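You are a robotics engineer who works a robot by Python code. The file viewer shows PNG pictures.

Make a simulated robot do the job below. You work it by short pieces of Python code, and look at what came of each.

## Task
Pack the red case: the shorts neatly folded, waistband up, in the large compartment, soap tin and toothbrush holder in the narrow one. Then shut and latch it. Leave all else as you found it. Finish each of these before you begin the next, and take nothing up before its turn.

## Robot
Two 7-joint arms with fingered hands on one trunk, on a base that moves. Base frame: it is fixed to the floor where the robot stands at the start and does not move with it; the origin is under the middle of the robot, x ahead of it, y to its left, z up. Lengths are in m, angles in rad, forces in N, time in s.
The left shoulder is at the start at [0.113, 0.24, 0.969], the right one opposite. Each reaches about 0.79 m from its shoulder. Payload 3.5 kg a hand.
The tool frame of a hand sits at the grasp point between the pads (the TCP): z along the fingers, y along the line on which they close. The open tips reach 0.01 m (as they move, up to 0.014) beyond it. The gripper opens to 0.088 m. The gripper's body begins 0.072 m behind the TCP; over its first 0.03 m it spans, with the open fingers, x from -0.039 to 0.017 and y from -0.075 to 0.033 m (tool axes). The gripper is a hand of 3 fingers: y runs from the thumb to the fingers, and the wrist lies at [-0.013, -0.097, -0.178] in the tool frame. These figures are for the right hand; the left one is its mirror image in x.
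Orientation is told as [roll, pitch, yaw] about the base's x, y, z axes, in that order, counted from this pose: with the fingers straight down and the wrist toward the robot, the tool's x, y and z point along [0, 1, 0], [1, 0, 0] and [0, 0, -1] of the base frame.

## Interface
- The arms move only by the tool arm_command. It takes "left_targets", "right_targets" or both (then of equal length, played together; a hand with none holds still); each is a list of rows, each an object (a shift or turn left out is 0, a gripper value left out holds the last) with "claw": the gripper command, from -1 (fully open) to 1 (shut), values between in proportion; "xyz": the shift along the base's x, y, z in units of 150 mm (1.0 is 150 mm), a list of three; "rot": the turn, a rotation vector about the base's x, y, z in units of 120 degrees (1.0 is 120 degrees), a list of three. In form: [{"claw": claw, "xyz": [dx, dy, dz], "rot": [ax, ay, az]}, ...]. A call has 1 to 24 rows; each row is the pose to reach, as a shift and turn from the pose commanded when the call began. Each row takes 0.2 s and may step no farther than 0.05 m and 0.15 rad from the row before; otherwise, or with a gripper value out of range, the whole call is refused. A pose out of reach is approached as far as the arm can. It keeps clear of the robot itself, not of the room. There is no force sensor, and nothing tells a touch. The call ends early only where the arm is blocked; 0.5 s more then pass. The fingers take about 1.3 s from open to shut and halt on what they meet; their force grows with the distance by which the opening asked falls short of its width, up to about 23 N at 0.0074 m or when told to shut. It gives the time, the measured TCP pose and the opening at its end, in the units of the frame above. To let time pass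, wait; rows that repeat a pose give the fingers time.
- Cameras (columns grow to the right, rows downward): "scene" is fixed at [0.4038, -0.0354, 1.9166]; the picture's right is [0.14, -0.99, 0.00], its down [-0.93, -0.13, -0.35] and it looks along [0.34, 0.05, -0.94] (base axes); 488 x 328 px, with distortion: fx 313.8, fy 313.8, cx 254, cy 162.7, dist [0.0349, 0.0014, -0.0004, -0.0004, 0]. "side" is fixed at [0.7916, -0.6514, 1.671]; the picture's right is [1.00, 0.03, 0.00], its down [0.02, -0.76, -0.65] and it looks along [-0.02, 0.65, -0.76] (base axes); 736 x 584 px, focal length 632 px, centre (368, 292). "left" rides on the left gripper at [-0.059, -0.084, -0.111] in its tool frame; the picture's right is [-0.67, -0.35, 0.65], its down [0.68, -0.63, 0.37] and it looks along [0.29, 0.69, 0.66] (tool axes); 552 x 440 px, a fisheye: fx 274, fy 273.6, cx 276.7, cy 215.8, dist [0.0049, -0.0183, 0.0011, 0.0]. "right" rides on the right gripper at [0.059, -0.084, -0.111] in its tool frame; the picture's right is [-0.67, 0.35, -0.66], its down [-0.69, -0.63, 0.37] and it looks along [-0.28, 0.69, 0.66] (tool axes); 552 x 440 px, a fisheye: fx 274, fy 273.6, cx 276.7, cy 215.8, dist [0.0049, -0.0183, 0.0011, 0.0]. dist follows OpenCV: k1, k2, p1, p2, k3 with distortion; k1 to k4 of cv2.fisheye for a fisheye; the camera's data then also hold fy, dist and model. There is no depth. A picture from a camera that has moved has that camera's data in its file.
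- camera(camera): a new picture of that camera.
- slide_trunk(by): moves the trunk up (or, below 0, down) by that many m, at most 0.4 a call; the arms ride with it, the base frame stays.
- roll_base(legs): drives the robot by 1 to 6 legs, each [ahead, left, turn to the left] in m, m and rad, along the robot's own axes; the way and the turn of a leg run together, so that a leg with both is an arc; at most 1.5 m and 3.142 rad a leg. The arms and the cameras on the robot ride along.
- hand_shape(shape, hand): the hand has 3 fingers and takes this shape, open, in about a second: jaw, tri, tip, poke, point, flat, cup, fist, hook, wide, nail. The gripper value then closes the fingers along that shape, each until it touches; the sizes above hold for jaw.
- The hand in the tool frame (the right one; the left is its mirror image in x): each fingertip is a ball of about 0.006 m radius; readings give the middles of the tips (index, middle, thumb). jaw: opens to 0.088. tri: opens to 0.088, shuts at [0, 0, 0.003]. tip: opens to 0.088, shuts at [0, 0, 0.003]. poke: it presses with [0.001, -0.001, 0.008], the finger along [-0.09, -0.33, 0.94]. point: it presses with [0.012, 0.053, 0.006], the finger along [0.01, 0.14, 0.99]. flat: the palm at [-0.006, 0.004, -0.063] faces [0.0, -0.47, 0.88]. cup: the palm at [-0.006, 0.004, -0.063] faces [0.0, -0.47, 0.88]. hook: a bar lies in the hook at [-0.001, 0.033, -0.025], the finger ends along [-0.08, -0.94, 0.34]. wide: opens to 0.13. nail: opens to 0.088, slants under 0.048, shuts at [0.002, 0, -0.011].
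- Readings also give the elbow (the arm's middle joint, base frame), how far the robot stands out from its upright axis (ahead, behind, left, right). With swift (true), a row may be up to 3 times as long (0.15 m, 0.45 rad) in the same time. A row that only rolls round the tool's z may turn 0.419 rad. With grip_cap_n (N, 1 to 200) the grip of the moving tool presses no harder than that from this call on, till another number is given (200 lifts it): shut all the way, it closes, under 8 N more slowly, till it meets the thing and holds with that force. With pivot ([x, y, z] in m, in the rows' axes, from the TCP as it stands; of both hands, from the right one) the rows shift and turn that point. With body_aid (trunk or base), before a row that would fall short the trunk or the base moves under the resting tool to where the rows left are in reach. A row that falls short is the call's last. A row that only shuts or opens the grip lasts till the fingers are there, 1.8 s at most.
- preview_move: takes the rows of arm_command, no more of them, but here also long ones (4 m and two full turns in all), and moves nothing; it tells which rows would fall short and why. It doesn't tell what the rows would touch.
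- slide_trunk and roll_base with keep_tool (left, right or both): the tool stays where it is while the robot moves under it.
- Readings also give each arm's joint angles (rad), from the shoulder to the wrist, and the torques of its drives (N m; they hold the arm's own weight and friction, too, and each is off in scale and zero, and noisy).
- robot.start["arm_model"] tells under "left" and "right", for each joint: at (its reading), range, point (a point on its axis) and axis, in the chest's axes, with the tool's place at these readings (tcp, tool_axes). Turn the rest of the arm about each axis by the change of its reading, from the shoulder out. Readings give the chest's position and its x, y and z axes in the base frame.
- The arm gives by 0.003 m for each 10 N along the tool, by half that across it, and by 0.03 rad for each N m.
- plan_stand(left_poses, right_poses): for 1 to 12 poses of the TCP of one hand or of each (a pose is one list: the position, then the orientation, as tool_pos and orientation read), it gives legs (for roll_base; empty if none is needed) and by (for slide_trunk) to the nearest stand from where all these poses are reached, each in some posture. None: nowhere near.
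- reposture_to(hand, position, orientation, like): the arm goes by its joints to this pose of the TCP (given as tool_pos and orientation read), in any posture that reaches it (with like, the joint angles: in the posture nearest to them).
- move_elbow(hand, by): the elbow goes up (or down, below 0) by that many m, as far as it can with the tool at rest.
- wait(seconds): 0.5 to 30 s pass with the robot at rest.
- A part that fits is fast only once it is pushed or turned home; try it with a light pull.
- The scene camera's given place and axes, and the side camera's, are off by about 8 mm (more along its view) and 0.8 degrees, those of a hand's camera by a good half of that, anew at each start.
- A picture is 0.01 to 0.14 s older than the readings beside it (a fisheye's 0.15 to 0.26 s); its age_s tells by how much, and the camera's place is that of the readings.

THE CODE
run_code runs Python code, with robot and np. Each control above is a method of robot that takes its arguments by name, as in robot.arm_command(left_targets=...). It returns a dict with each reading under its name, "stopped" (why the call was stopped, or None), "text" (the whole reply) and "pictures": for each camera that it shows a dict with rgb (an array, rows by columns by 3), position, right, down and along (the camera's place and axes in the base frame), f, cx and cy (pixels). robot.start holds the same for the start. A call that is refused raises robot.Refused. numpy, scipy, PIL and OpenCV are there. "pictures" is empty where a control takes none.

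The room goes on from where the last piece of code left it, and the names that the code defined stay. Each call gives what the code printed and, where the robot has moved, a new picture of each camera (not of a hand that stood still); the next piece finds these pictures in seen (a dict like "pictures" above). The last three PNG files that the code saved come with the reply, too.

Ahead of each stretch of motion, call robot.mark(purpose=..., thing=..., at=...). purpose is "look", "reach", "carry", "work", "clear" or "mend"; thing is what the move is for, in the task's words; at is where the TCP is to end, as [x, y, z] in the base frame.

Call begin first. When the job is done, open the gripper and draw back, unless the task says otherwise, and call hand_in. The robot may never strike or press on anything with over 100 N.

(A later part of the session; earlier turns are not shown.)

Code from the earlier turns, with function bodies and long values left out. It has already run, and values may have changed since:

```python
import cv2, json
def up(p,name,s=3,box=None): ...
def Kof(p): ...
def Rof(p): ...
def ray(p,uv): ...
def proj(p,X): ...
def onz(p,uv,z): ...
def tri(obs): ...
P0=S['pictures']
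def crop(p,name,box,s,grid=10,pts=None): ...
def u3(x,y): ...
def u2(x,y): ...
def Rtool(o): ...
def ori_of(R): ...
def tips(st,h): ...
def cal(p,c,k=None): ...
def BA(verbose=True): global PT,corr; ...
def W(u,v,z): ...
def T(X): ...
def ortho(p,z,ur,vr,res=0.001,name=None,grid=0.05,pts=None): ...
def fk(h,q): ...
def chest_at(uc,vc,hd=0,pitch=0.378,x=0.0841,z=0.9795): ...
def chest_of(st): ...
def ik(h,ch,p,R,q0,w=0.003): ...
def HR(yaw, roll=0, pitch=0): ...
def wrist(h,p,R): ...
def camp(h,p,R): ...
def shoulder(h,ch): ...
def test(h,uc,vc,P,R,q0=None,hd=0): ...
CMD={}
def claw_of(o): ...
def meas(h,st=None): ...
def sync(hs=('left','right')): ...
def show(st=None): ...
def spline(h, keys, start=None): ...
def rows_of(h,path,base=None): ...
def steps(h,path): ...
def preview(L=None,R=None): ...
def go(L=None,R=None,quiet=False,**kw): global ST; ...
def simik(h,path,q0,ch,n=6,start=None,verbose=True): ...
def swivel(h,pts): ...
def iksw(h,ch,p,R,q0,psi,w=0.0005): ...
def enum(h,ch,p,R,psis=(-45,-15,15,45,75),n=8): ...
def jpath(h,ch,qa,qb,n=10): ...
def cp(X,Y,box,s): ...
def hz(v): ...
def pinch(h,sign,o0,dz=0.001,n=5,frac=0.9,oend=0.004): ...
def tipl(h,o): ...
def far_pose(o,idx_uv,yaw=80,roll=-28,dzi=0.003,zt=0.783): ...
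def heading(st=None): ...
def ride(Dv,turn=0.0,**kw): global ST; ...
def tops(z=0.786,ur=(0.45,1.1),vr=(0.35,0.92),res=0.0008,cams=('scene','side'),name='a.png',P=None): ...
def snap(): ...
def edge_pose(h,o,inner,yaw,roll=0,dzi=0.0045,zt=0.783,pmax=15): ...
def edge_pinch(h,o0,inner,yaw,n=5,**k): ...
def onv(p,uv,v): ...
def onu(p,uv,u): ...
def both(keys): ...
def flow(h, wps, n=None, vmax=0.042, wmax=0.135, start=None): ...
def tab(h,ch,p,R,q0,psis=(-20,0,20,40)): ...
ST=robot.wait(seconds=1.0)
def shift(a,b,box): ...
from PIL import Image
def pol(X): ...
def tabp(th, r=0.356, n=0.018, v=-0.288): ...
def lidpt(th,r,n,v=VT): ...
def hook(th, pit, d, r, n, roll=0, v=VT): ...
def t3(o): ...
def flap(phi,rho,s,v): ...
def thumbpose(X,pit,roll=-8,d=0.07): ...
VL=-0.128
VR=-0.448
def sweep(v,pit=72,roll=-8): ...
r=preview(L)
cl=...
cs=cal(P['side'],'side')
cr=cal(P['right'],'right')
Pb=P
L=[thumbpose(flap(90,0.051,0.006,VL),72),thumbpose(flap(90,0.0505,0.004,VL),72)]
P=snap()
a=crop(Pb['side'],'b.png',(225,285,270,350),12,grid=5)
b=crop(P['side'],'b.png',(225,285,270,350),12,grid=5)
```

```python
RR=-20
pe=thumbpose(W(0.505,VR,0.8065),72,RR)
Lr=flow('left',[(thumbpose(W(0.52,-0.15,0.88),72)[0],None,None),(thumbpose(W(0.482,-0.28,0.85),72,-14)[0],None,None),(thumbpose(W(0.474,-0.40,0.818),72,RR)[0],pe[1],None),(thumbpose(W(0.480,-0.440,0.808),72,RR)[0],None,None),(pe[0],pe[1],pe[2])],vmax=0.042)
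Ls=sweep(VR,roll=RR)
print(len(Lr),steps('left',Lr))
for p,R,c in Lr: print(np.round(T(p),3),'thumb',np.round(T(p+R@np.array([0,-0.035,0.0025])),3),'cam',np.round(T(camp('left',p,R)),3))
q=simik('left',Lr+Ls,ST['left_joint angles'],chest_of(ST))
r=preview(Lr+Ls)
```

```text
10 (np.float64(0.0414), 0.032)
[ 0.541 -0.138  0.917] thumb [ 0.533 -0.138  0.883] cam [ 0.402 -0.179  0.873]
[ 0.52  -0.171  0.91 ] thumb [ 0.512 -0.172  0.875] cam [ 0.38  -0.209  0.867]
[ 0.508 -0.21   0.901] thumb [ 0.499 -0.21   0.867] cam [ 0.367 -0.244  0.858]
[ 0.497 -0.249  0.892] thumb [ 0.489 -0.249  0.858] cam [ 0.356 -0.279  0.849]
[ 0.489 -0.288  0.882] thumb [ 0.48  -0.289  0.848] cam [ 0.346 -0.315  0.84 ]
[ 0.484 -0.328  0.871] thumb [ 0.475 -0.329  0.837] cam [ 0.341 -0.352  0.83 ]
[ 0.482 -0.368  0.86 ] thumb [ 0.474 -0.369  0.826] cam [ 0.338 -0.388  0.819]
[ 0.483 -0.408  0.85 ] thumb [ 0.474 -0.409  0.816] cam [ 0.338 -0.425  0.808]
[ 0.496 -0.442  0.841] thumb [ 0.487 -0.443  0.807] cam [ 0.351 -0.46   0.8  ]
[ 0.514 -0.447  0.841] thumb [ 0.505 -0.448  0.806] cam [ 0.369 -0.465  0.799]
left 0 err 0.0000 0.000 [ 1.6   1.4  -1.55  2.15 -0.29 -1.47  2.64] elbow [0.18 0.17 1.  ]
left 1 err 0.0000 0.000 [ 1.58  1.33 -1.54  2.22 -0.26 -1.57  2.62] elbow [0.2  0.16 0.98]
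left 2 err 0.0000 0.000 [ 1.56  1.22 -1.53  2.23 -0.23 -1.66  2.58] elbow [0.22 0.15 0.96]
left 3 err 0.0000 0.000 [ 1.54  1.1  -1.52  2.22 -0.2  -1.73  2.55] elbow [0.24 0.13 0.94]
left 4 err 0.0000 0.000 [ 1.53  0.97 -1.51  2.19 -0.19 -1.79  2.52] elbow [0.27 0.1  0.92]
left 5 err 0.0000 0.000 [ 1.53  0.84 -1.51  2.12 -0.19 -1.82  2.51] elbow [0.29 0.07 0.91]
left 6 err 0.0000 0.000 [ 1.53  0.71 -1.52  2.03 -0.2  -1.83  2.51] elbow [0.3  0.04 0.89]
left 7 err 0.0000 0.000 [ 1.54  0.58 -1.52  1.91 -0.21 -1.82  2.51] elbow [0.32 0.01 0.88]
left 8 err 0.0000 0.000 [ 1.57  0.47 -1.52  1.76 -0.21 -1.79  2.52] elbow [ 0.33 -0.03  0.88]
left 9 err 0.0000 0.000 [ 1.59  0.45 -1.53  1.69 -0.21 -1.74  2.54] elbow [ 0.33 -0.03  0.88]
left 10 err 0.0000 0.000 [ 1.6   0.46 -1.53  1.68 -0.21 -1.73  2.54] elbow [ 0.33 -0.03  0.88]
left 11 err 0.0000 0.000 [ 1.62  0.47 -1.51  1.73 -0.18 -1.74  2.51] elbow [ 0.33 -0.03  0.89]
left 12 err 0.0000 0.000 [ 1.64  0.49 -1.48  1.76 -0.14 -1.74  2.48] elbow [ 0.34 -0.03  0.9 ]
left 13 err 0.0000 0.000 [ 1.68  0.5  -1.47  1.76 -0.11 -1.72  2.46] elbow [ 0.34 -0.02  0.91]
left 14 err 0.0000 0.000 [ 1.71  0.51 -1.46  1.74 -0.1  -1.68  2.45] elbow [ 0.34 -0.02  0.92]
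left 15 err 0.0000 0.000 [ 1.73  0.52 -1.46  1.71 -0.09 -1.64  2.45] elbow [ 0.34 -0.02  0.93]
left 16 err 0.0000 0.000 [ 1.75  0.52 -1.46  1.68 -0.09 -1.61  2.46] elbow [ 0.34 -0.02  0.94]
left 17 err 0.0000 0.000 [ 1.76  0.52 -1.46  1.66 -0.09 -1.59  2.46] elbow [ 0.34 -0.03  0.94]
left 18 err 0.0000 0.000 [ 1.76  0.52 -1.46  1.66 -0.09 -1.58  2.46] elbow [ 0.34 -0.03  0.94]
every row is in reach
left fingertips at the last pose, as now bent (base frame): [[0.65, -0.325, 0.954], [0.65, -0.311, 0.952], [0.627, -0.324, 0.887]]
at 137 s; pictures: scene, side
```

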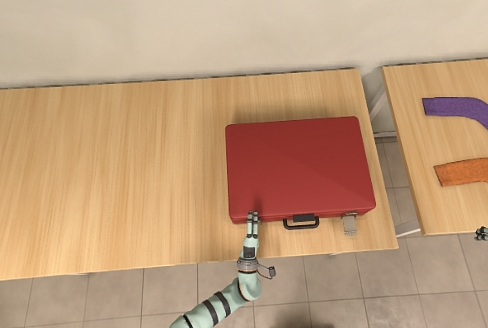

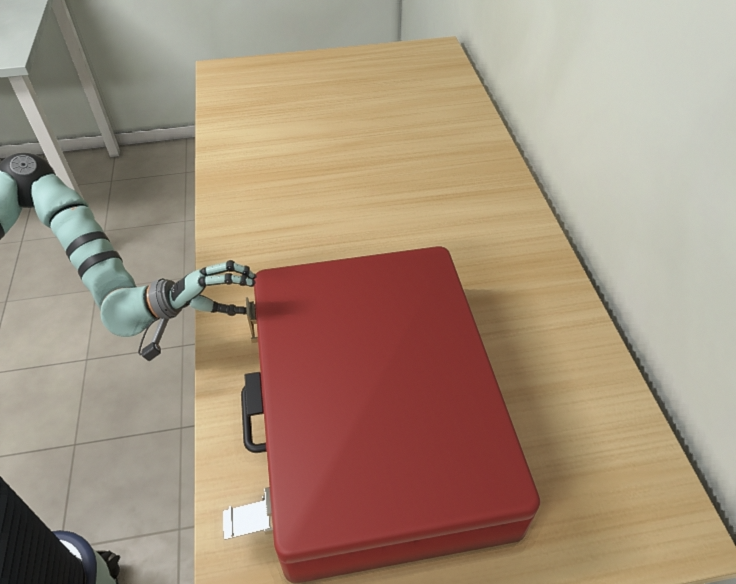

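```python
robot.mark(purpose='reach',thing='right latch',at=[float(x) for x in pe[0]])
go(Lr)
th=T(tips(ST,'left')[2]); print('thumb',np.round(th,4))
if not ST['stopped'] and abs(th[0]-0.503)<0.005 and abs(th[1]-VR)<0.008 and th[2]<0.812:
    Ls=sweep(VR,roll=RR)[:-1]+[thumbpose(flap(90,0.0515,0.0065,VR),72,RR),thumbpose(flap(90,0.0505,0.0048,VR),72,RR)]
    robot.mark(purpose='work',thing='right latch',at=[float(x) for x in Ls[-1][0]])
    go(Ls)
    print(ST['left_fingertips'])
    P=snap()
    crop(P['side'],'b.png',(225,465,295,550),10,grid=5)
```

```text
t 139.5 stopped: None
left T [ 0.5124 -0.4449  0.8415] cmd-meas mm [ 1.2 -2.3 -1. ] rot [ 0.003  0.001 -0.002] open 0.0577 elbow [ 0.32 -0.1   0.88]
   q [1.592, 0.461, -1.529, 1.717, -0.202, -1.768, 2.536] tau [10.5, 1.79, 7.47, 1.08, -0.52, -0.18, 0.0]
   tips [[0.5244, -0.4502, 0.8741], [0.5281, -0.4377, 0.8723], [0.5041, -0.4451, 0.8078]]
right T [ 0.4295 -0.7852  0.9757] cmd-meas mm [ 1.7 -0.4 -0.9] rot [0. 0. 0.] open 0.059 elbow [ 0.1  -0.86  1.06]
   q [1.412, 1.838, -0.723, 1.447, 2.761, -1.681, -0.237] tau [5.48, 8.6, 5.42, -0.85, 0.25, 0.33, -0.02]
   tips [[0.4484, -0.755, 0.9733], [0.4596, -0.7636, 0.9731], [0.4057, -0.8135, 0.9732]]
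base [-0.1095 -0.3505] hd rel 0.3 chest [-0.0247 -0.3485  0.9814] [-0.077, 0.377]
thumb [ 0.5041 -0.4451  0.8078]
t 141.9 stopped: None
left T [ 0.5571 -0.4471  0.9189] cmd-meas mm [ 3.7 -0.1  0.1] rot [ 0.002  0.    -0.003] open 0.0579 elbow [ 0.33 -0.1   0.94]
   q [1.761, 0.522, -1.456, 1.682, -0.084, -1.611, 2.456] tau [10.23, 3.23, 7.97, -0.41, -0.24, -0.26, -0.07]
   tips [[0.5692, -0.4525, 0.9515], [0.5728, -0.4399, 0.9497], [0.5479, -0.4479, 0.8837]]
right T [ 0.4291 -0.7855  0.9756] cmd-meas mm [ 2.  -0.  -0.8] rot [0. 0. 0.] open 0.059 elbow [ 0.1  -0.87  1.06]
   q [1.414, 1.838, -0.723, 1.443, 2.761, -1.684, -0.236] tau [6.3, 7.59, 5.66, -0.98, 0.17, 0.26, 0.01]
   tips [[0.448, -0.7554, 0.9732], [0.4592, -0.764, 0.973], [0.4053, -0.8138, 0.9731]]
base [-0.1095 -0.3505] hd rel 0.3 chest [-0.0257 -0.3484  0.9811] [-0.077, 0.377]
[[-0.0047, 0.0347, 0.0032], [0.0085, 0.0342, 0.0027], [0.0, -0.0363, 0.0023]]
at 142 s; pictures: scene, left, side, b.png
```

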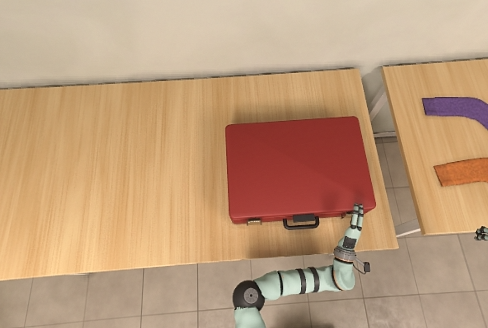

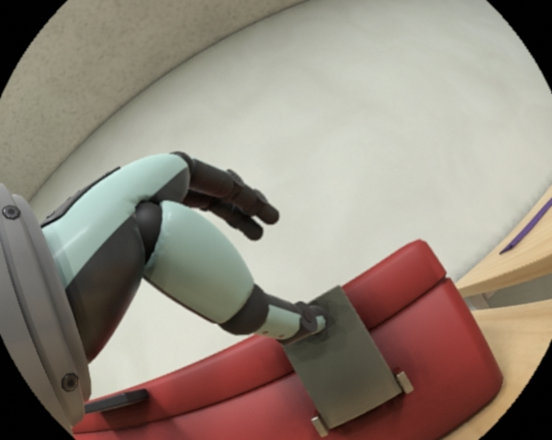

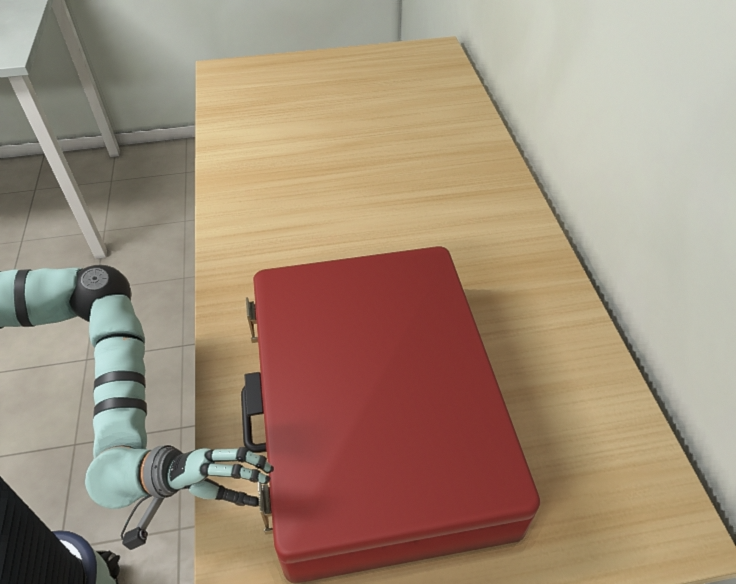

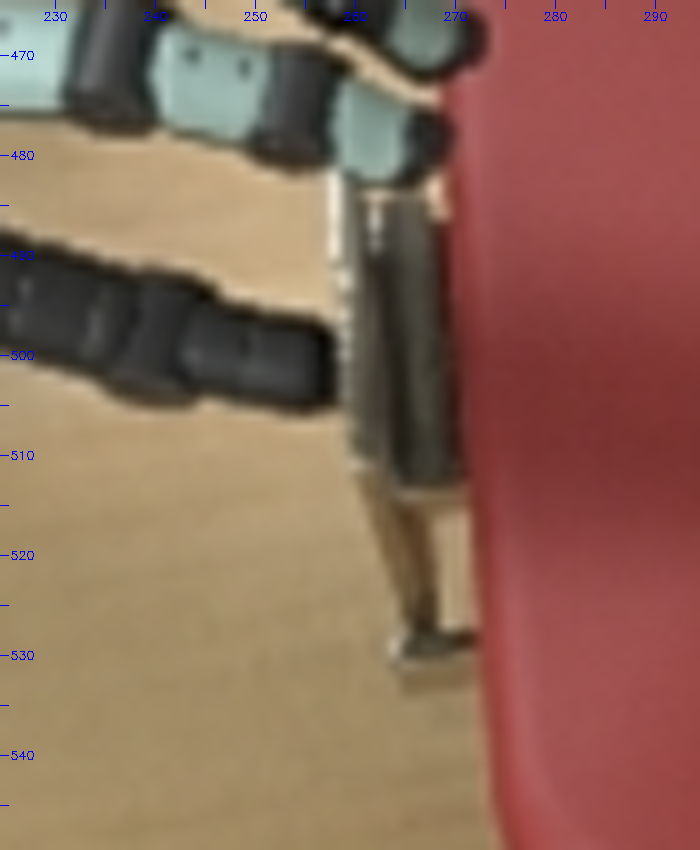

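```python
Pb=P
pt=thumbpose(W(0.553,-0.295,0.866),74,-14)
Lr=flow('left',[(thumbpose(W(0.528,-0.425,0.879),72,RR)[0],None,None),(thumbpose(W(0.524,-0.35,0.866),73,-16)[0],None,None),(thumbpose(W(0.537,-0.303,0.863),74,-14)[0],pt[1],None),(pt[0],pt[1],pt[2])],vmax=0.04)
Lr+=[thumbpose(W(0.553,-0.295,z),74,-14) for z in (0.872,0.877,0.881)]
print(len(Lr),steps('left',Lr))
for p,R,c in Lr: print('thumb',np.round(T(p+R@np.array([0,-0.035,0.0025])),3))
robot.mark(purpose='work',thing='lid of the red case (light pull to test the latches)',at=[float(x) for x in Lr[-1][0]])
r=preview(Lr)
if 'fall short' not in r['text']:
    go(Lr); print(ST['left_fingertips'])
    P=snap()
    crop(P['left'],'a.png',(200,120,552,440),3)
    a=crop(Pb['side'],'b.png',(230,470,330,584),6); b=crop(P['side'],'b.png',(230,470,330,584),6)
    Image.fromarray(np.hstack([a,b])).save('b.png')
```

```text
9 (np.float64(0.0357), 0.027)
thumb [ 0.537 -0.436  0.882]
thumb [ 0.523 -0.405  0.875]
thumb [ 0.522 -0.37   0.868]
thumb [ 0.528 -0.335  0.865]
thumb [ 0.538 -0.301  0.863]
thumb [ 0.553 -0.295  0.866]
thumb [ 0.553 -0.295  0.872]
thumb [ 0.553 -0.295  0.877]
thumb [ 0.553 -0.295  0.881]
every row is in reach
left fingertips at the last pose, as now bent (base frame): [[0.62, -0.175, 0.949], [0.619, -0.161, 0.948], [0.599, -0.174, 0.881]]
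t 144.0 stopped: None
left T [ 0.559  -0.2947  0.9149] cmd-meas mm [1.3 0.4 0.4] rot [-0.002  0.001  0.005] open 0.0587 elbow [0.3  0.03 0.95]
   q [1.672, 0.942, -1.501, 1.983, -0.166, -1.628, 2.519] tau [10.71, 2.94, 9.67, 0.62, -1.17, -0.46, 0.06]
   tips [[0.5704, -0.3002, 0.9477], [0.5729, -0.2873, 0.9465], [0.5506, -0.294, 0.8777]]
right T [ 0.4302 -0.7851  0.9752] cmd-meas mm [ 0.9 -0.4 -0.4] rot [-0.001 -0.001 -0.   ] open 0.059 elbow [ 0.1  -0.87  1.06]
   q [1.412, 1.84, -0.721, 1.443, 2.765, -1.684, -0.237] tau [5.85, 8.39, 5.72, -0.29, 0.26, 0.35, -0.01]
   tips [[0.4491, -0.755, 0.9728], [0.4603, -0.7636, 0.9726], [0.4064, -0.8134, 0.9727]]
base [-0.1095 -0.3505] hd rel 0.3 chest [-0.0234 -0.3485  0.9803] [-0.077, 0.377]
[[-0.0047, 0.0347, 0.0032], [0.0085, 0.0342, 0.0027], [0.0011, -0.0381, 0.0019]]
at 144 s; pictures: scene, left, side, a.png, b.png
```

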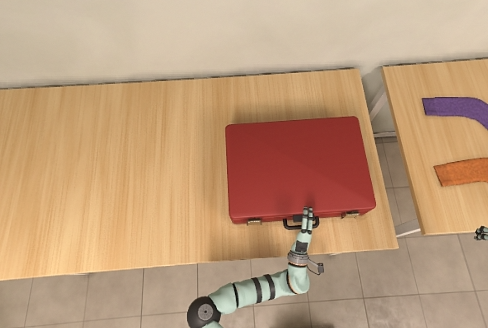

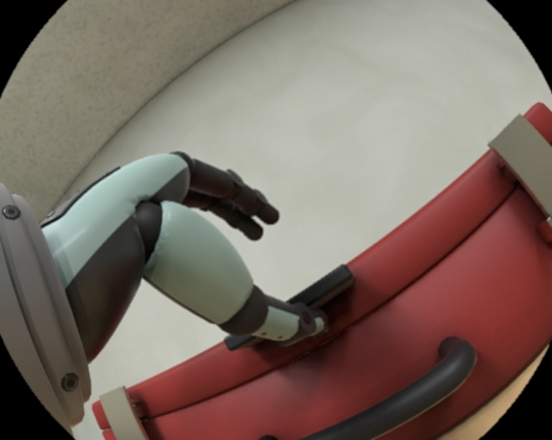

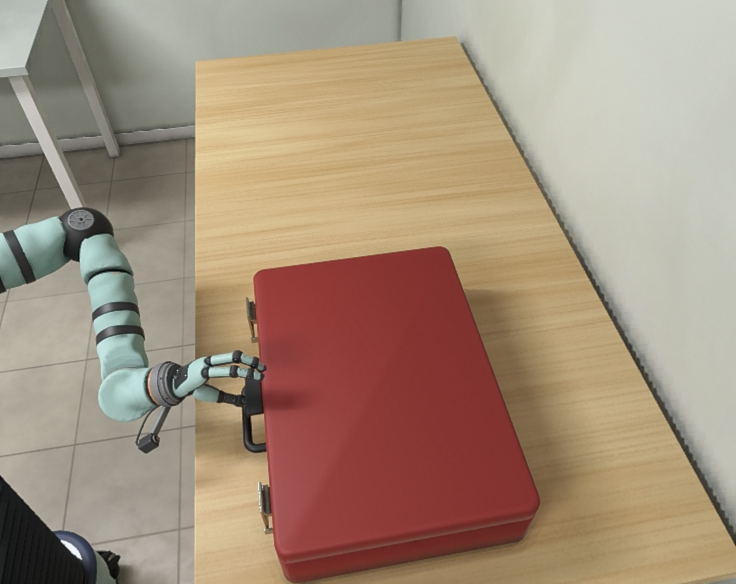

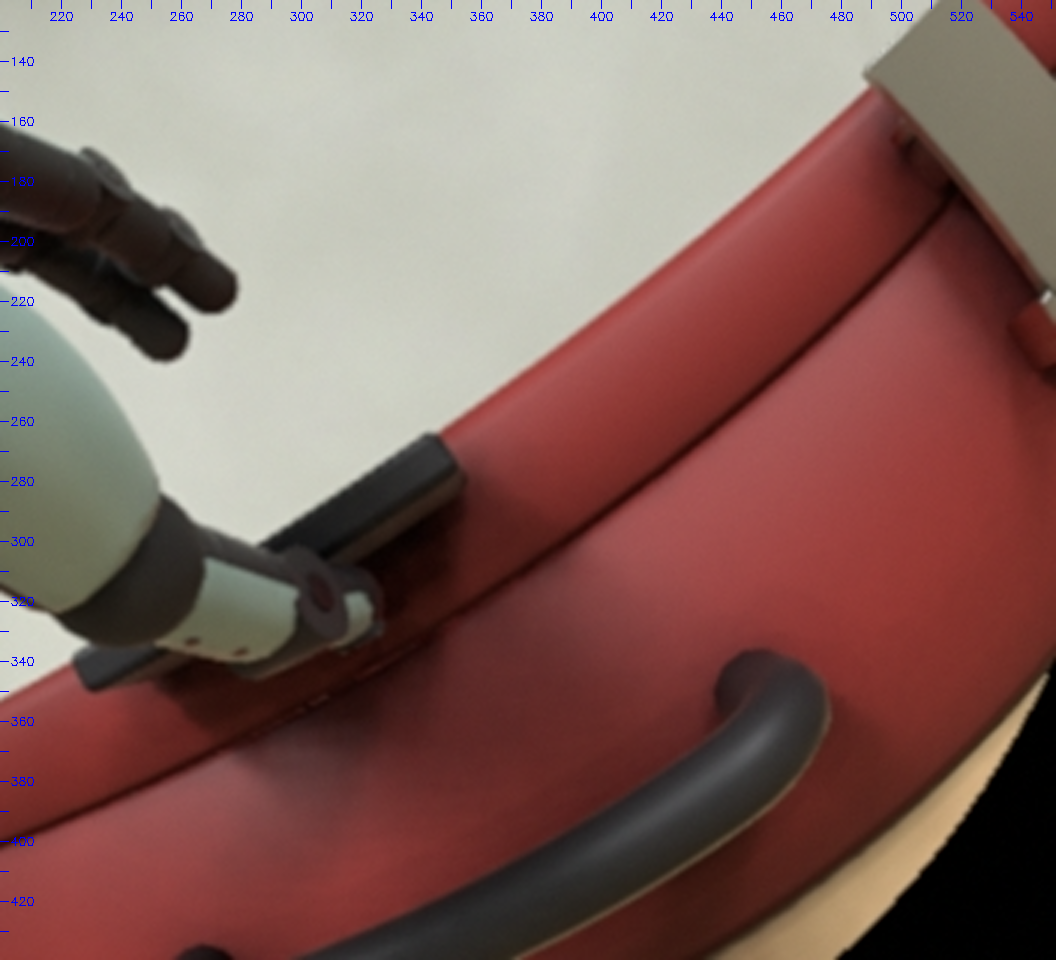

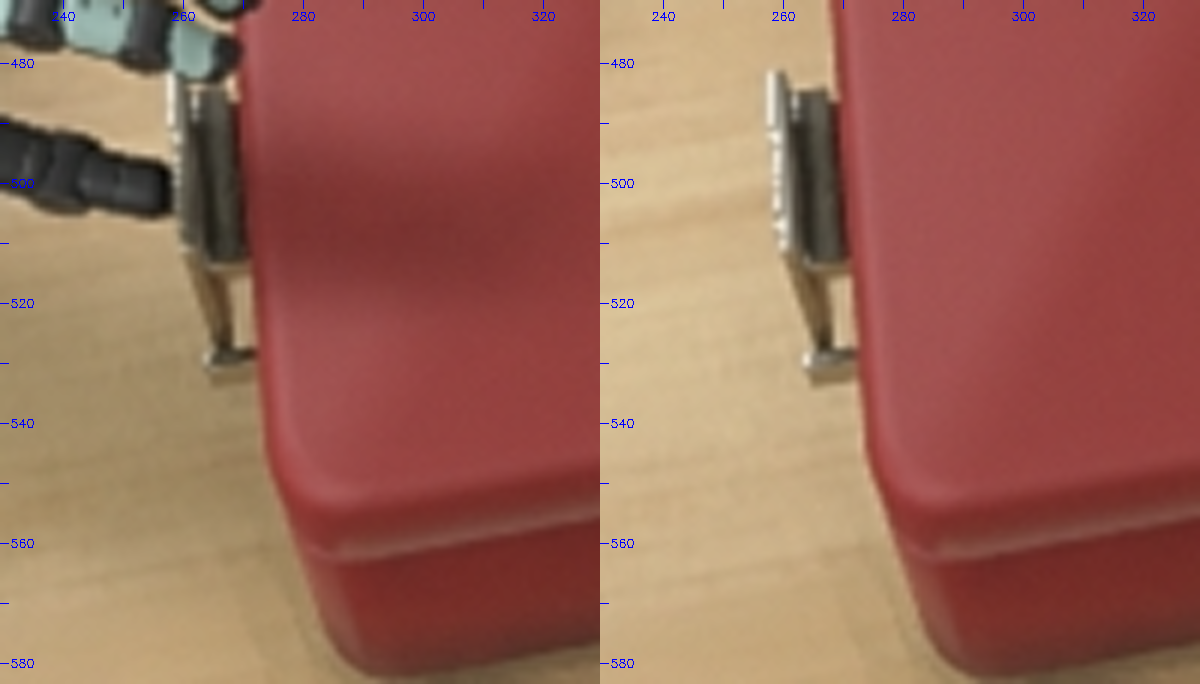

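```python
e0=thumbpose(W(0.549,-0.295,0.869),74,-14)
pF=W(0.455,-0.22,0.99); RF=HR(0,-10,55)
L=[e0]+flow('left',[(thumbpose(W(0.51,-0.288,0.874),72,-14)[0],None,e0[2]),(pF,RF,-1.0)],start=e0,vmax=0.04)
R_=[[CMD['right'][0],CMD['right'][1],-1.0]]*len(L)
print(len(L),steps('left',L))
for p,R,c in L: print('thumb',np.round(T(p+R@np.array([0,-(0.044*(1-c)+0.012)/2,0.0025])),3))
robot.mark(purpose='clear',thing='red case',at=[float(x) for x in pF])
r=preview(L,R_)
if 'fall short' not in r['text']:
    go(L,R_)
    P=snap()
    crop(P['side'],'a.png',(200,230,560,584),3)
    a=np.hstack([P0['scene']['rgb'],P['scene']['rgb']]); Image.fromarray(cv2.resize(a,None,fx=1.6,fy=1.6,interpolation=cv2.INTER_CUBIC)).save('b.png')
```

```text
7 (np.float64(0.0337), 0.079)
thumb [ 0.549 -0.295  0.869]
thumb [ 0.53  -0.292  0.87 ]
thumb [ 0.494 -0.284  0.877]
thumb [ 0.465 -0.269  0.892]
thumb [ 0.446 -0.25   0.912]
thumb [ 0.432 -0.23   0.936]
thumb [ 0.428 -0.22   0.948]
every row is in reach
left fingertips at the last pose, as now bent (base frame): [[0.512, -0.122, 1.018], [0.51, -0.108, 1.016], [0.469, -0.124, 0.959]]
right fingertips at the last pose, as now bent (base frame): [[0.596, -0.645, 0.973], [0.608, -0.651, 0.973], [0.567, -0.71, 0.972]]
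t 146.5 stopped: None
left T [ 0.4527 -0.2164  0.9909] cmd-meas mm [ 2.3 -3.6 -0.9] rot [-0.001 -0.002 -0.001] open 0.085 elbow [0.24 0.08 0.87]
   q [1.175, 0.951, -0.454, 2.522, 0.621, -1.815, 1.719] tau [7.62, 3.4, 5.52, 0.3, -0.69, -0.04, 0.03]
   tips [[0.4819, -0.2215, 1.029], [0.4851, -0.2072, 1.029], [0.4249, -0.217, 0.9496]]
right T [ 0.4299 -0.7849  0.9753] cmd-meas mm [ 1.3 -0.6 -0.5] rot [0. 0. 0.] open 0.0856 elbow [ 0.1  -0.86  1.06]
   q [1.41, 1.836, -0.724, 1.442, 2.761, -1.681, -0.241] tau [6.05, 8.58, 5.61, -0.39, 0.22, 0.34, 0.0]
   tips [[0.4581, -0.7428, 0.9731], [0.4683, -0.7532, 0.9726], [0.3977, -0.8228, 0.9741]]
base [-0.1094 -0.3504] hd rel 0.3 chest [-0.0249 -0.3477  0.9814] [-0.077, 0.377]
at 146 s; pictures: scene, right, left, side, a.png, b.png
```

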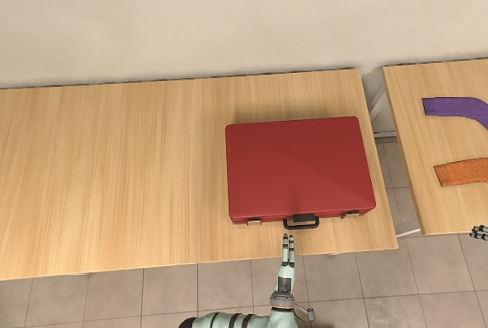

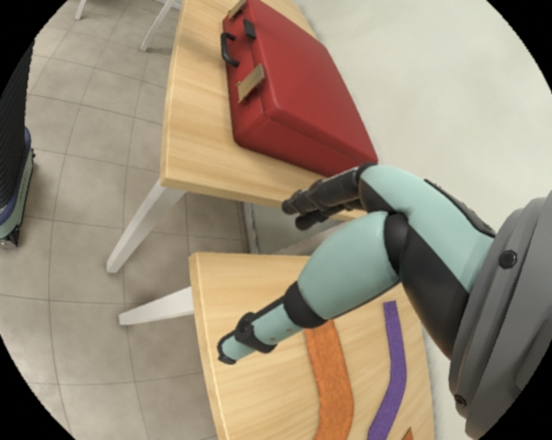

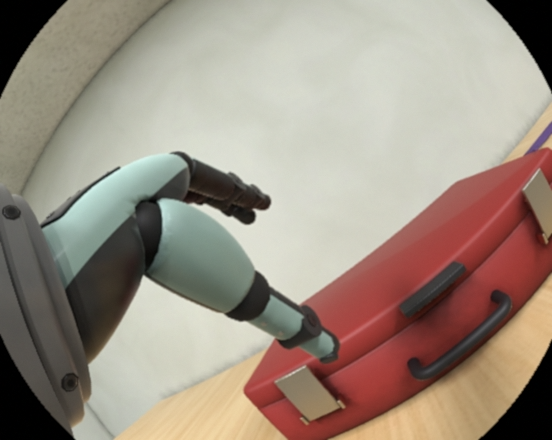

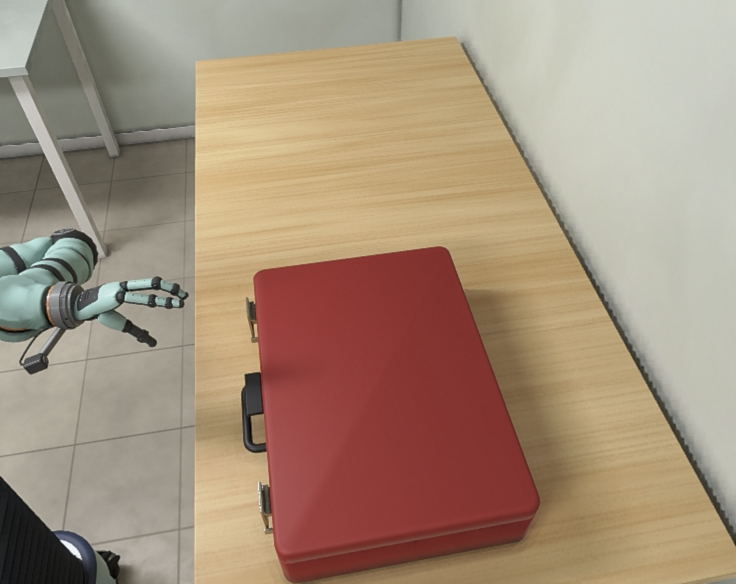

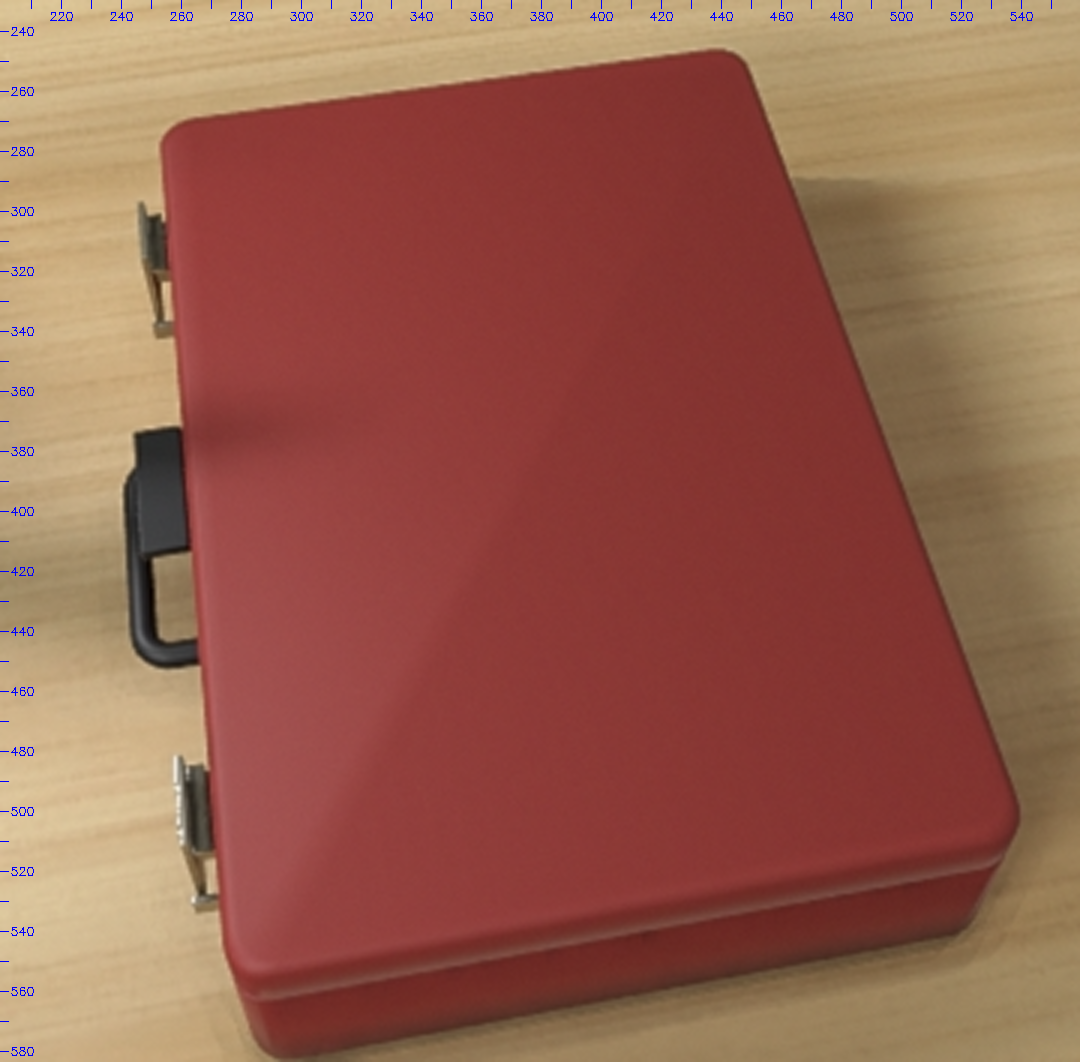

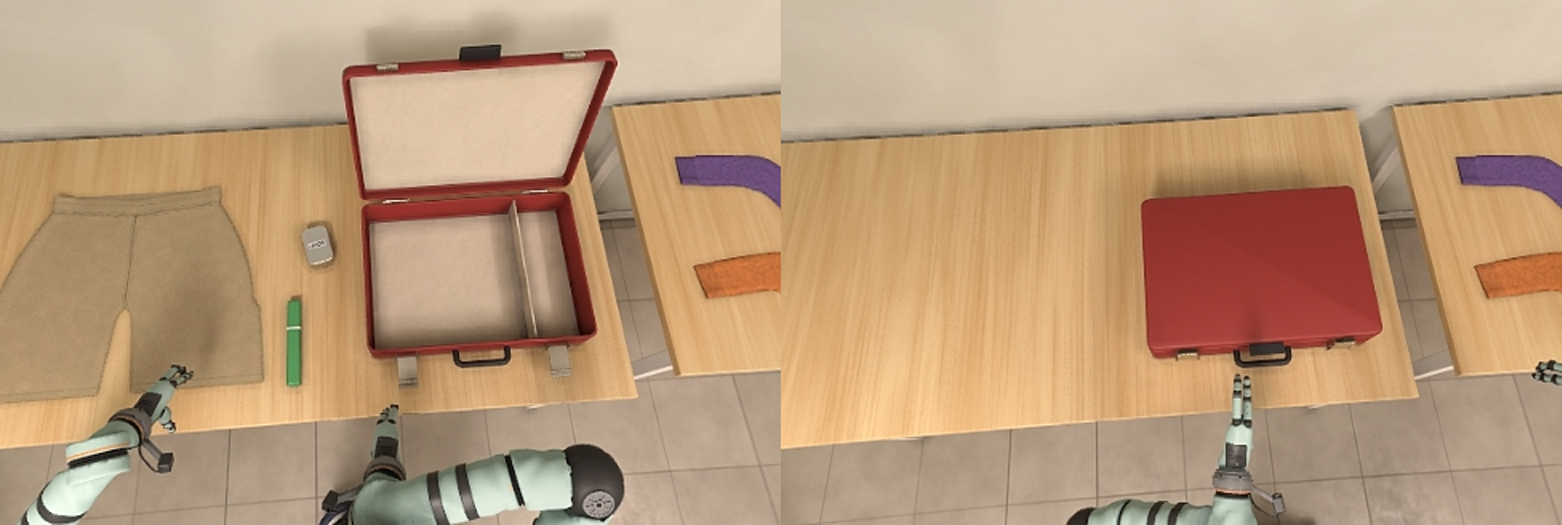

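Request:
hand_in()

```text
Handed in.
```

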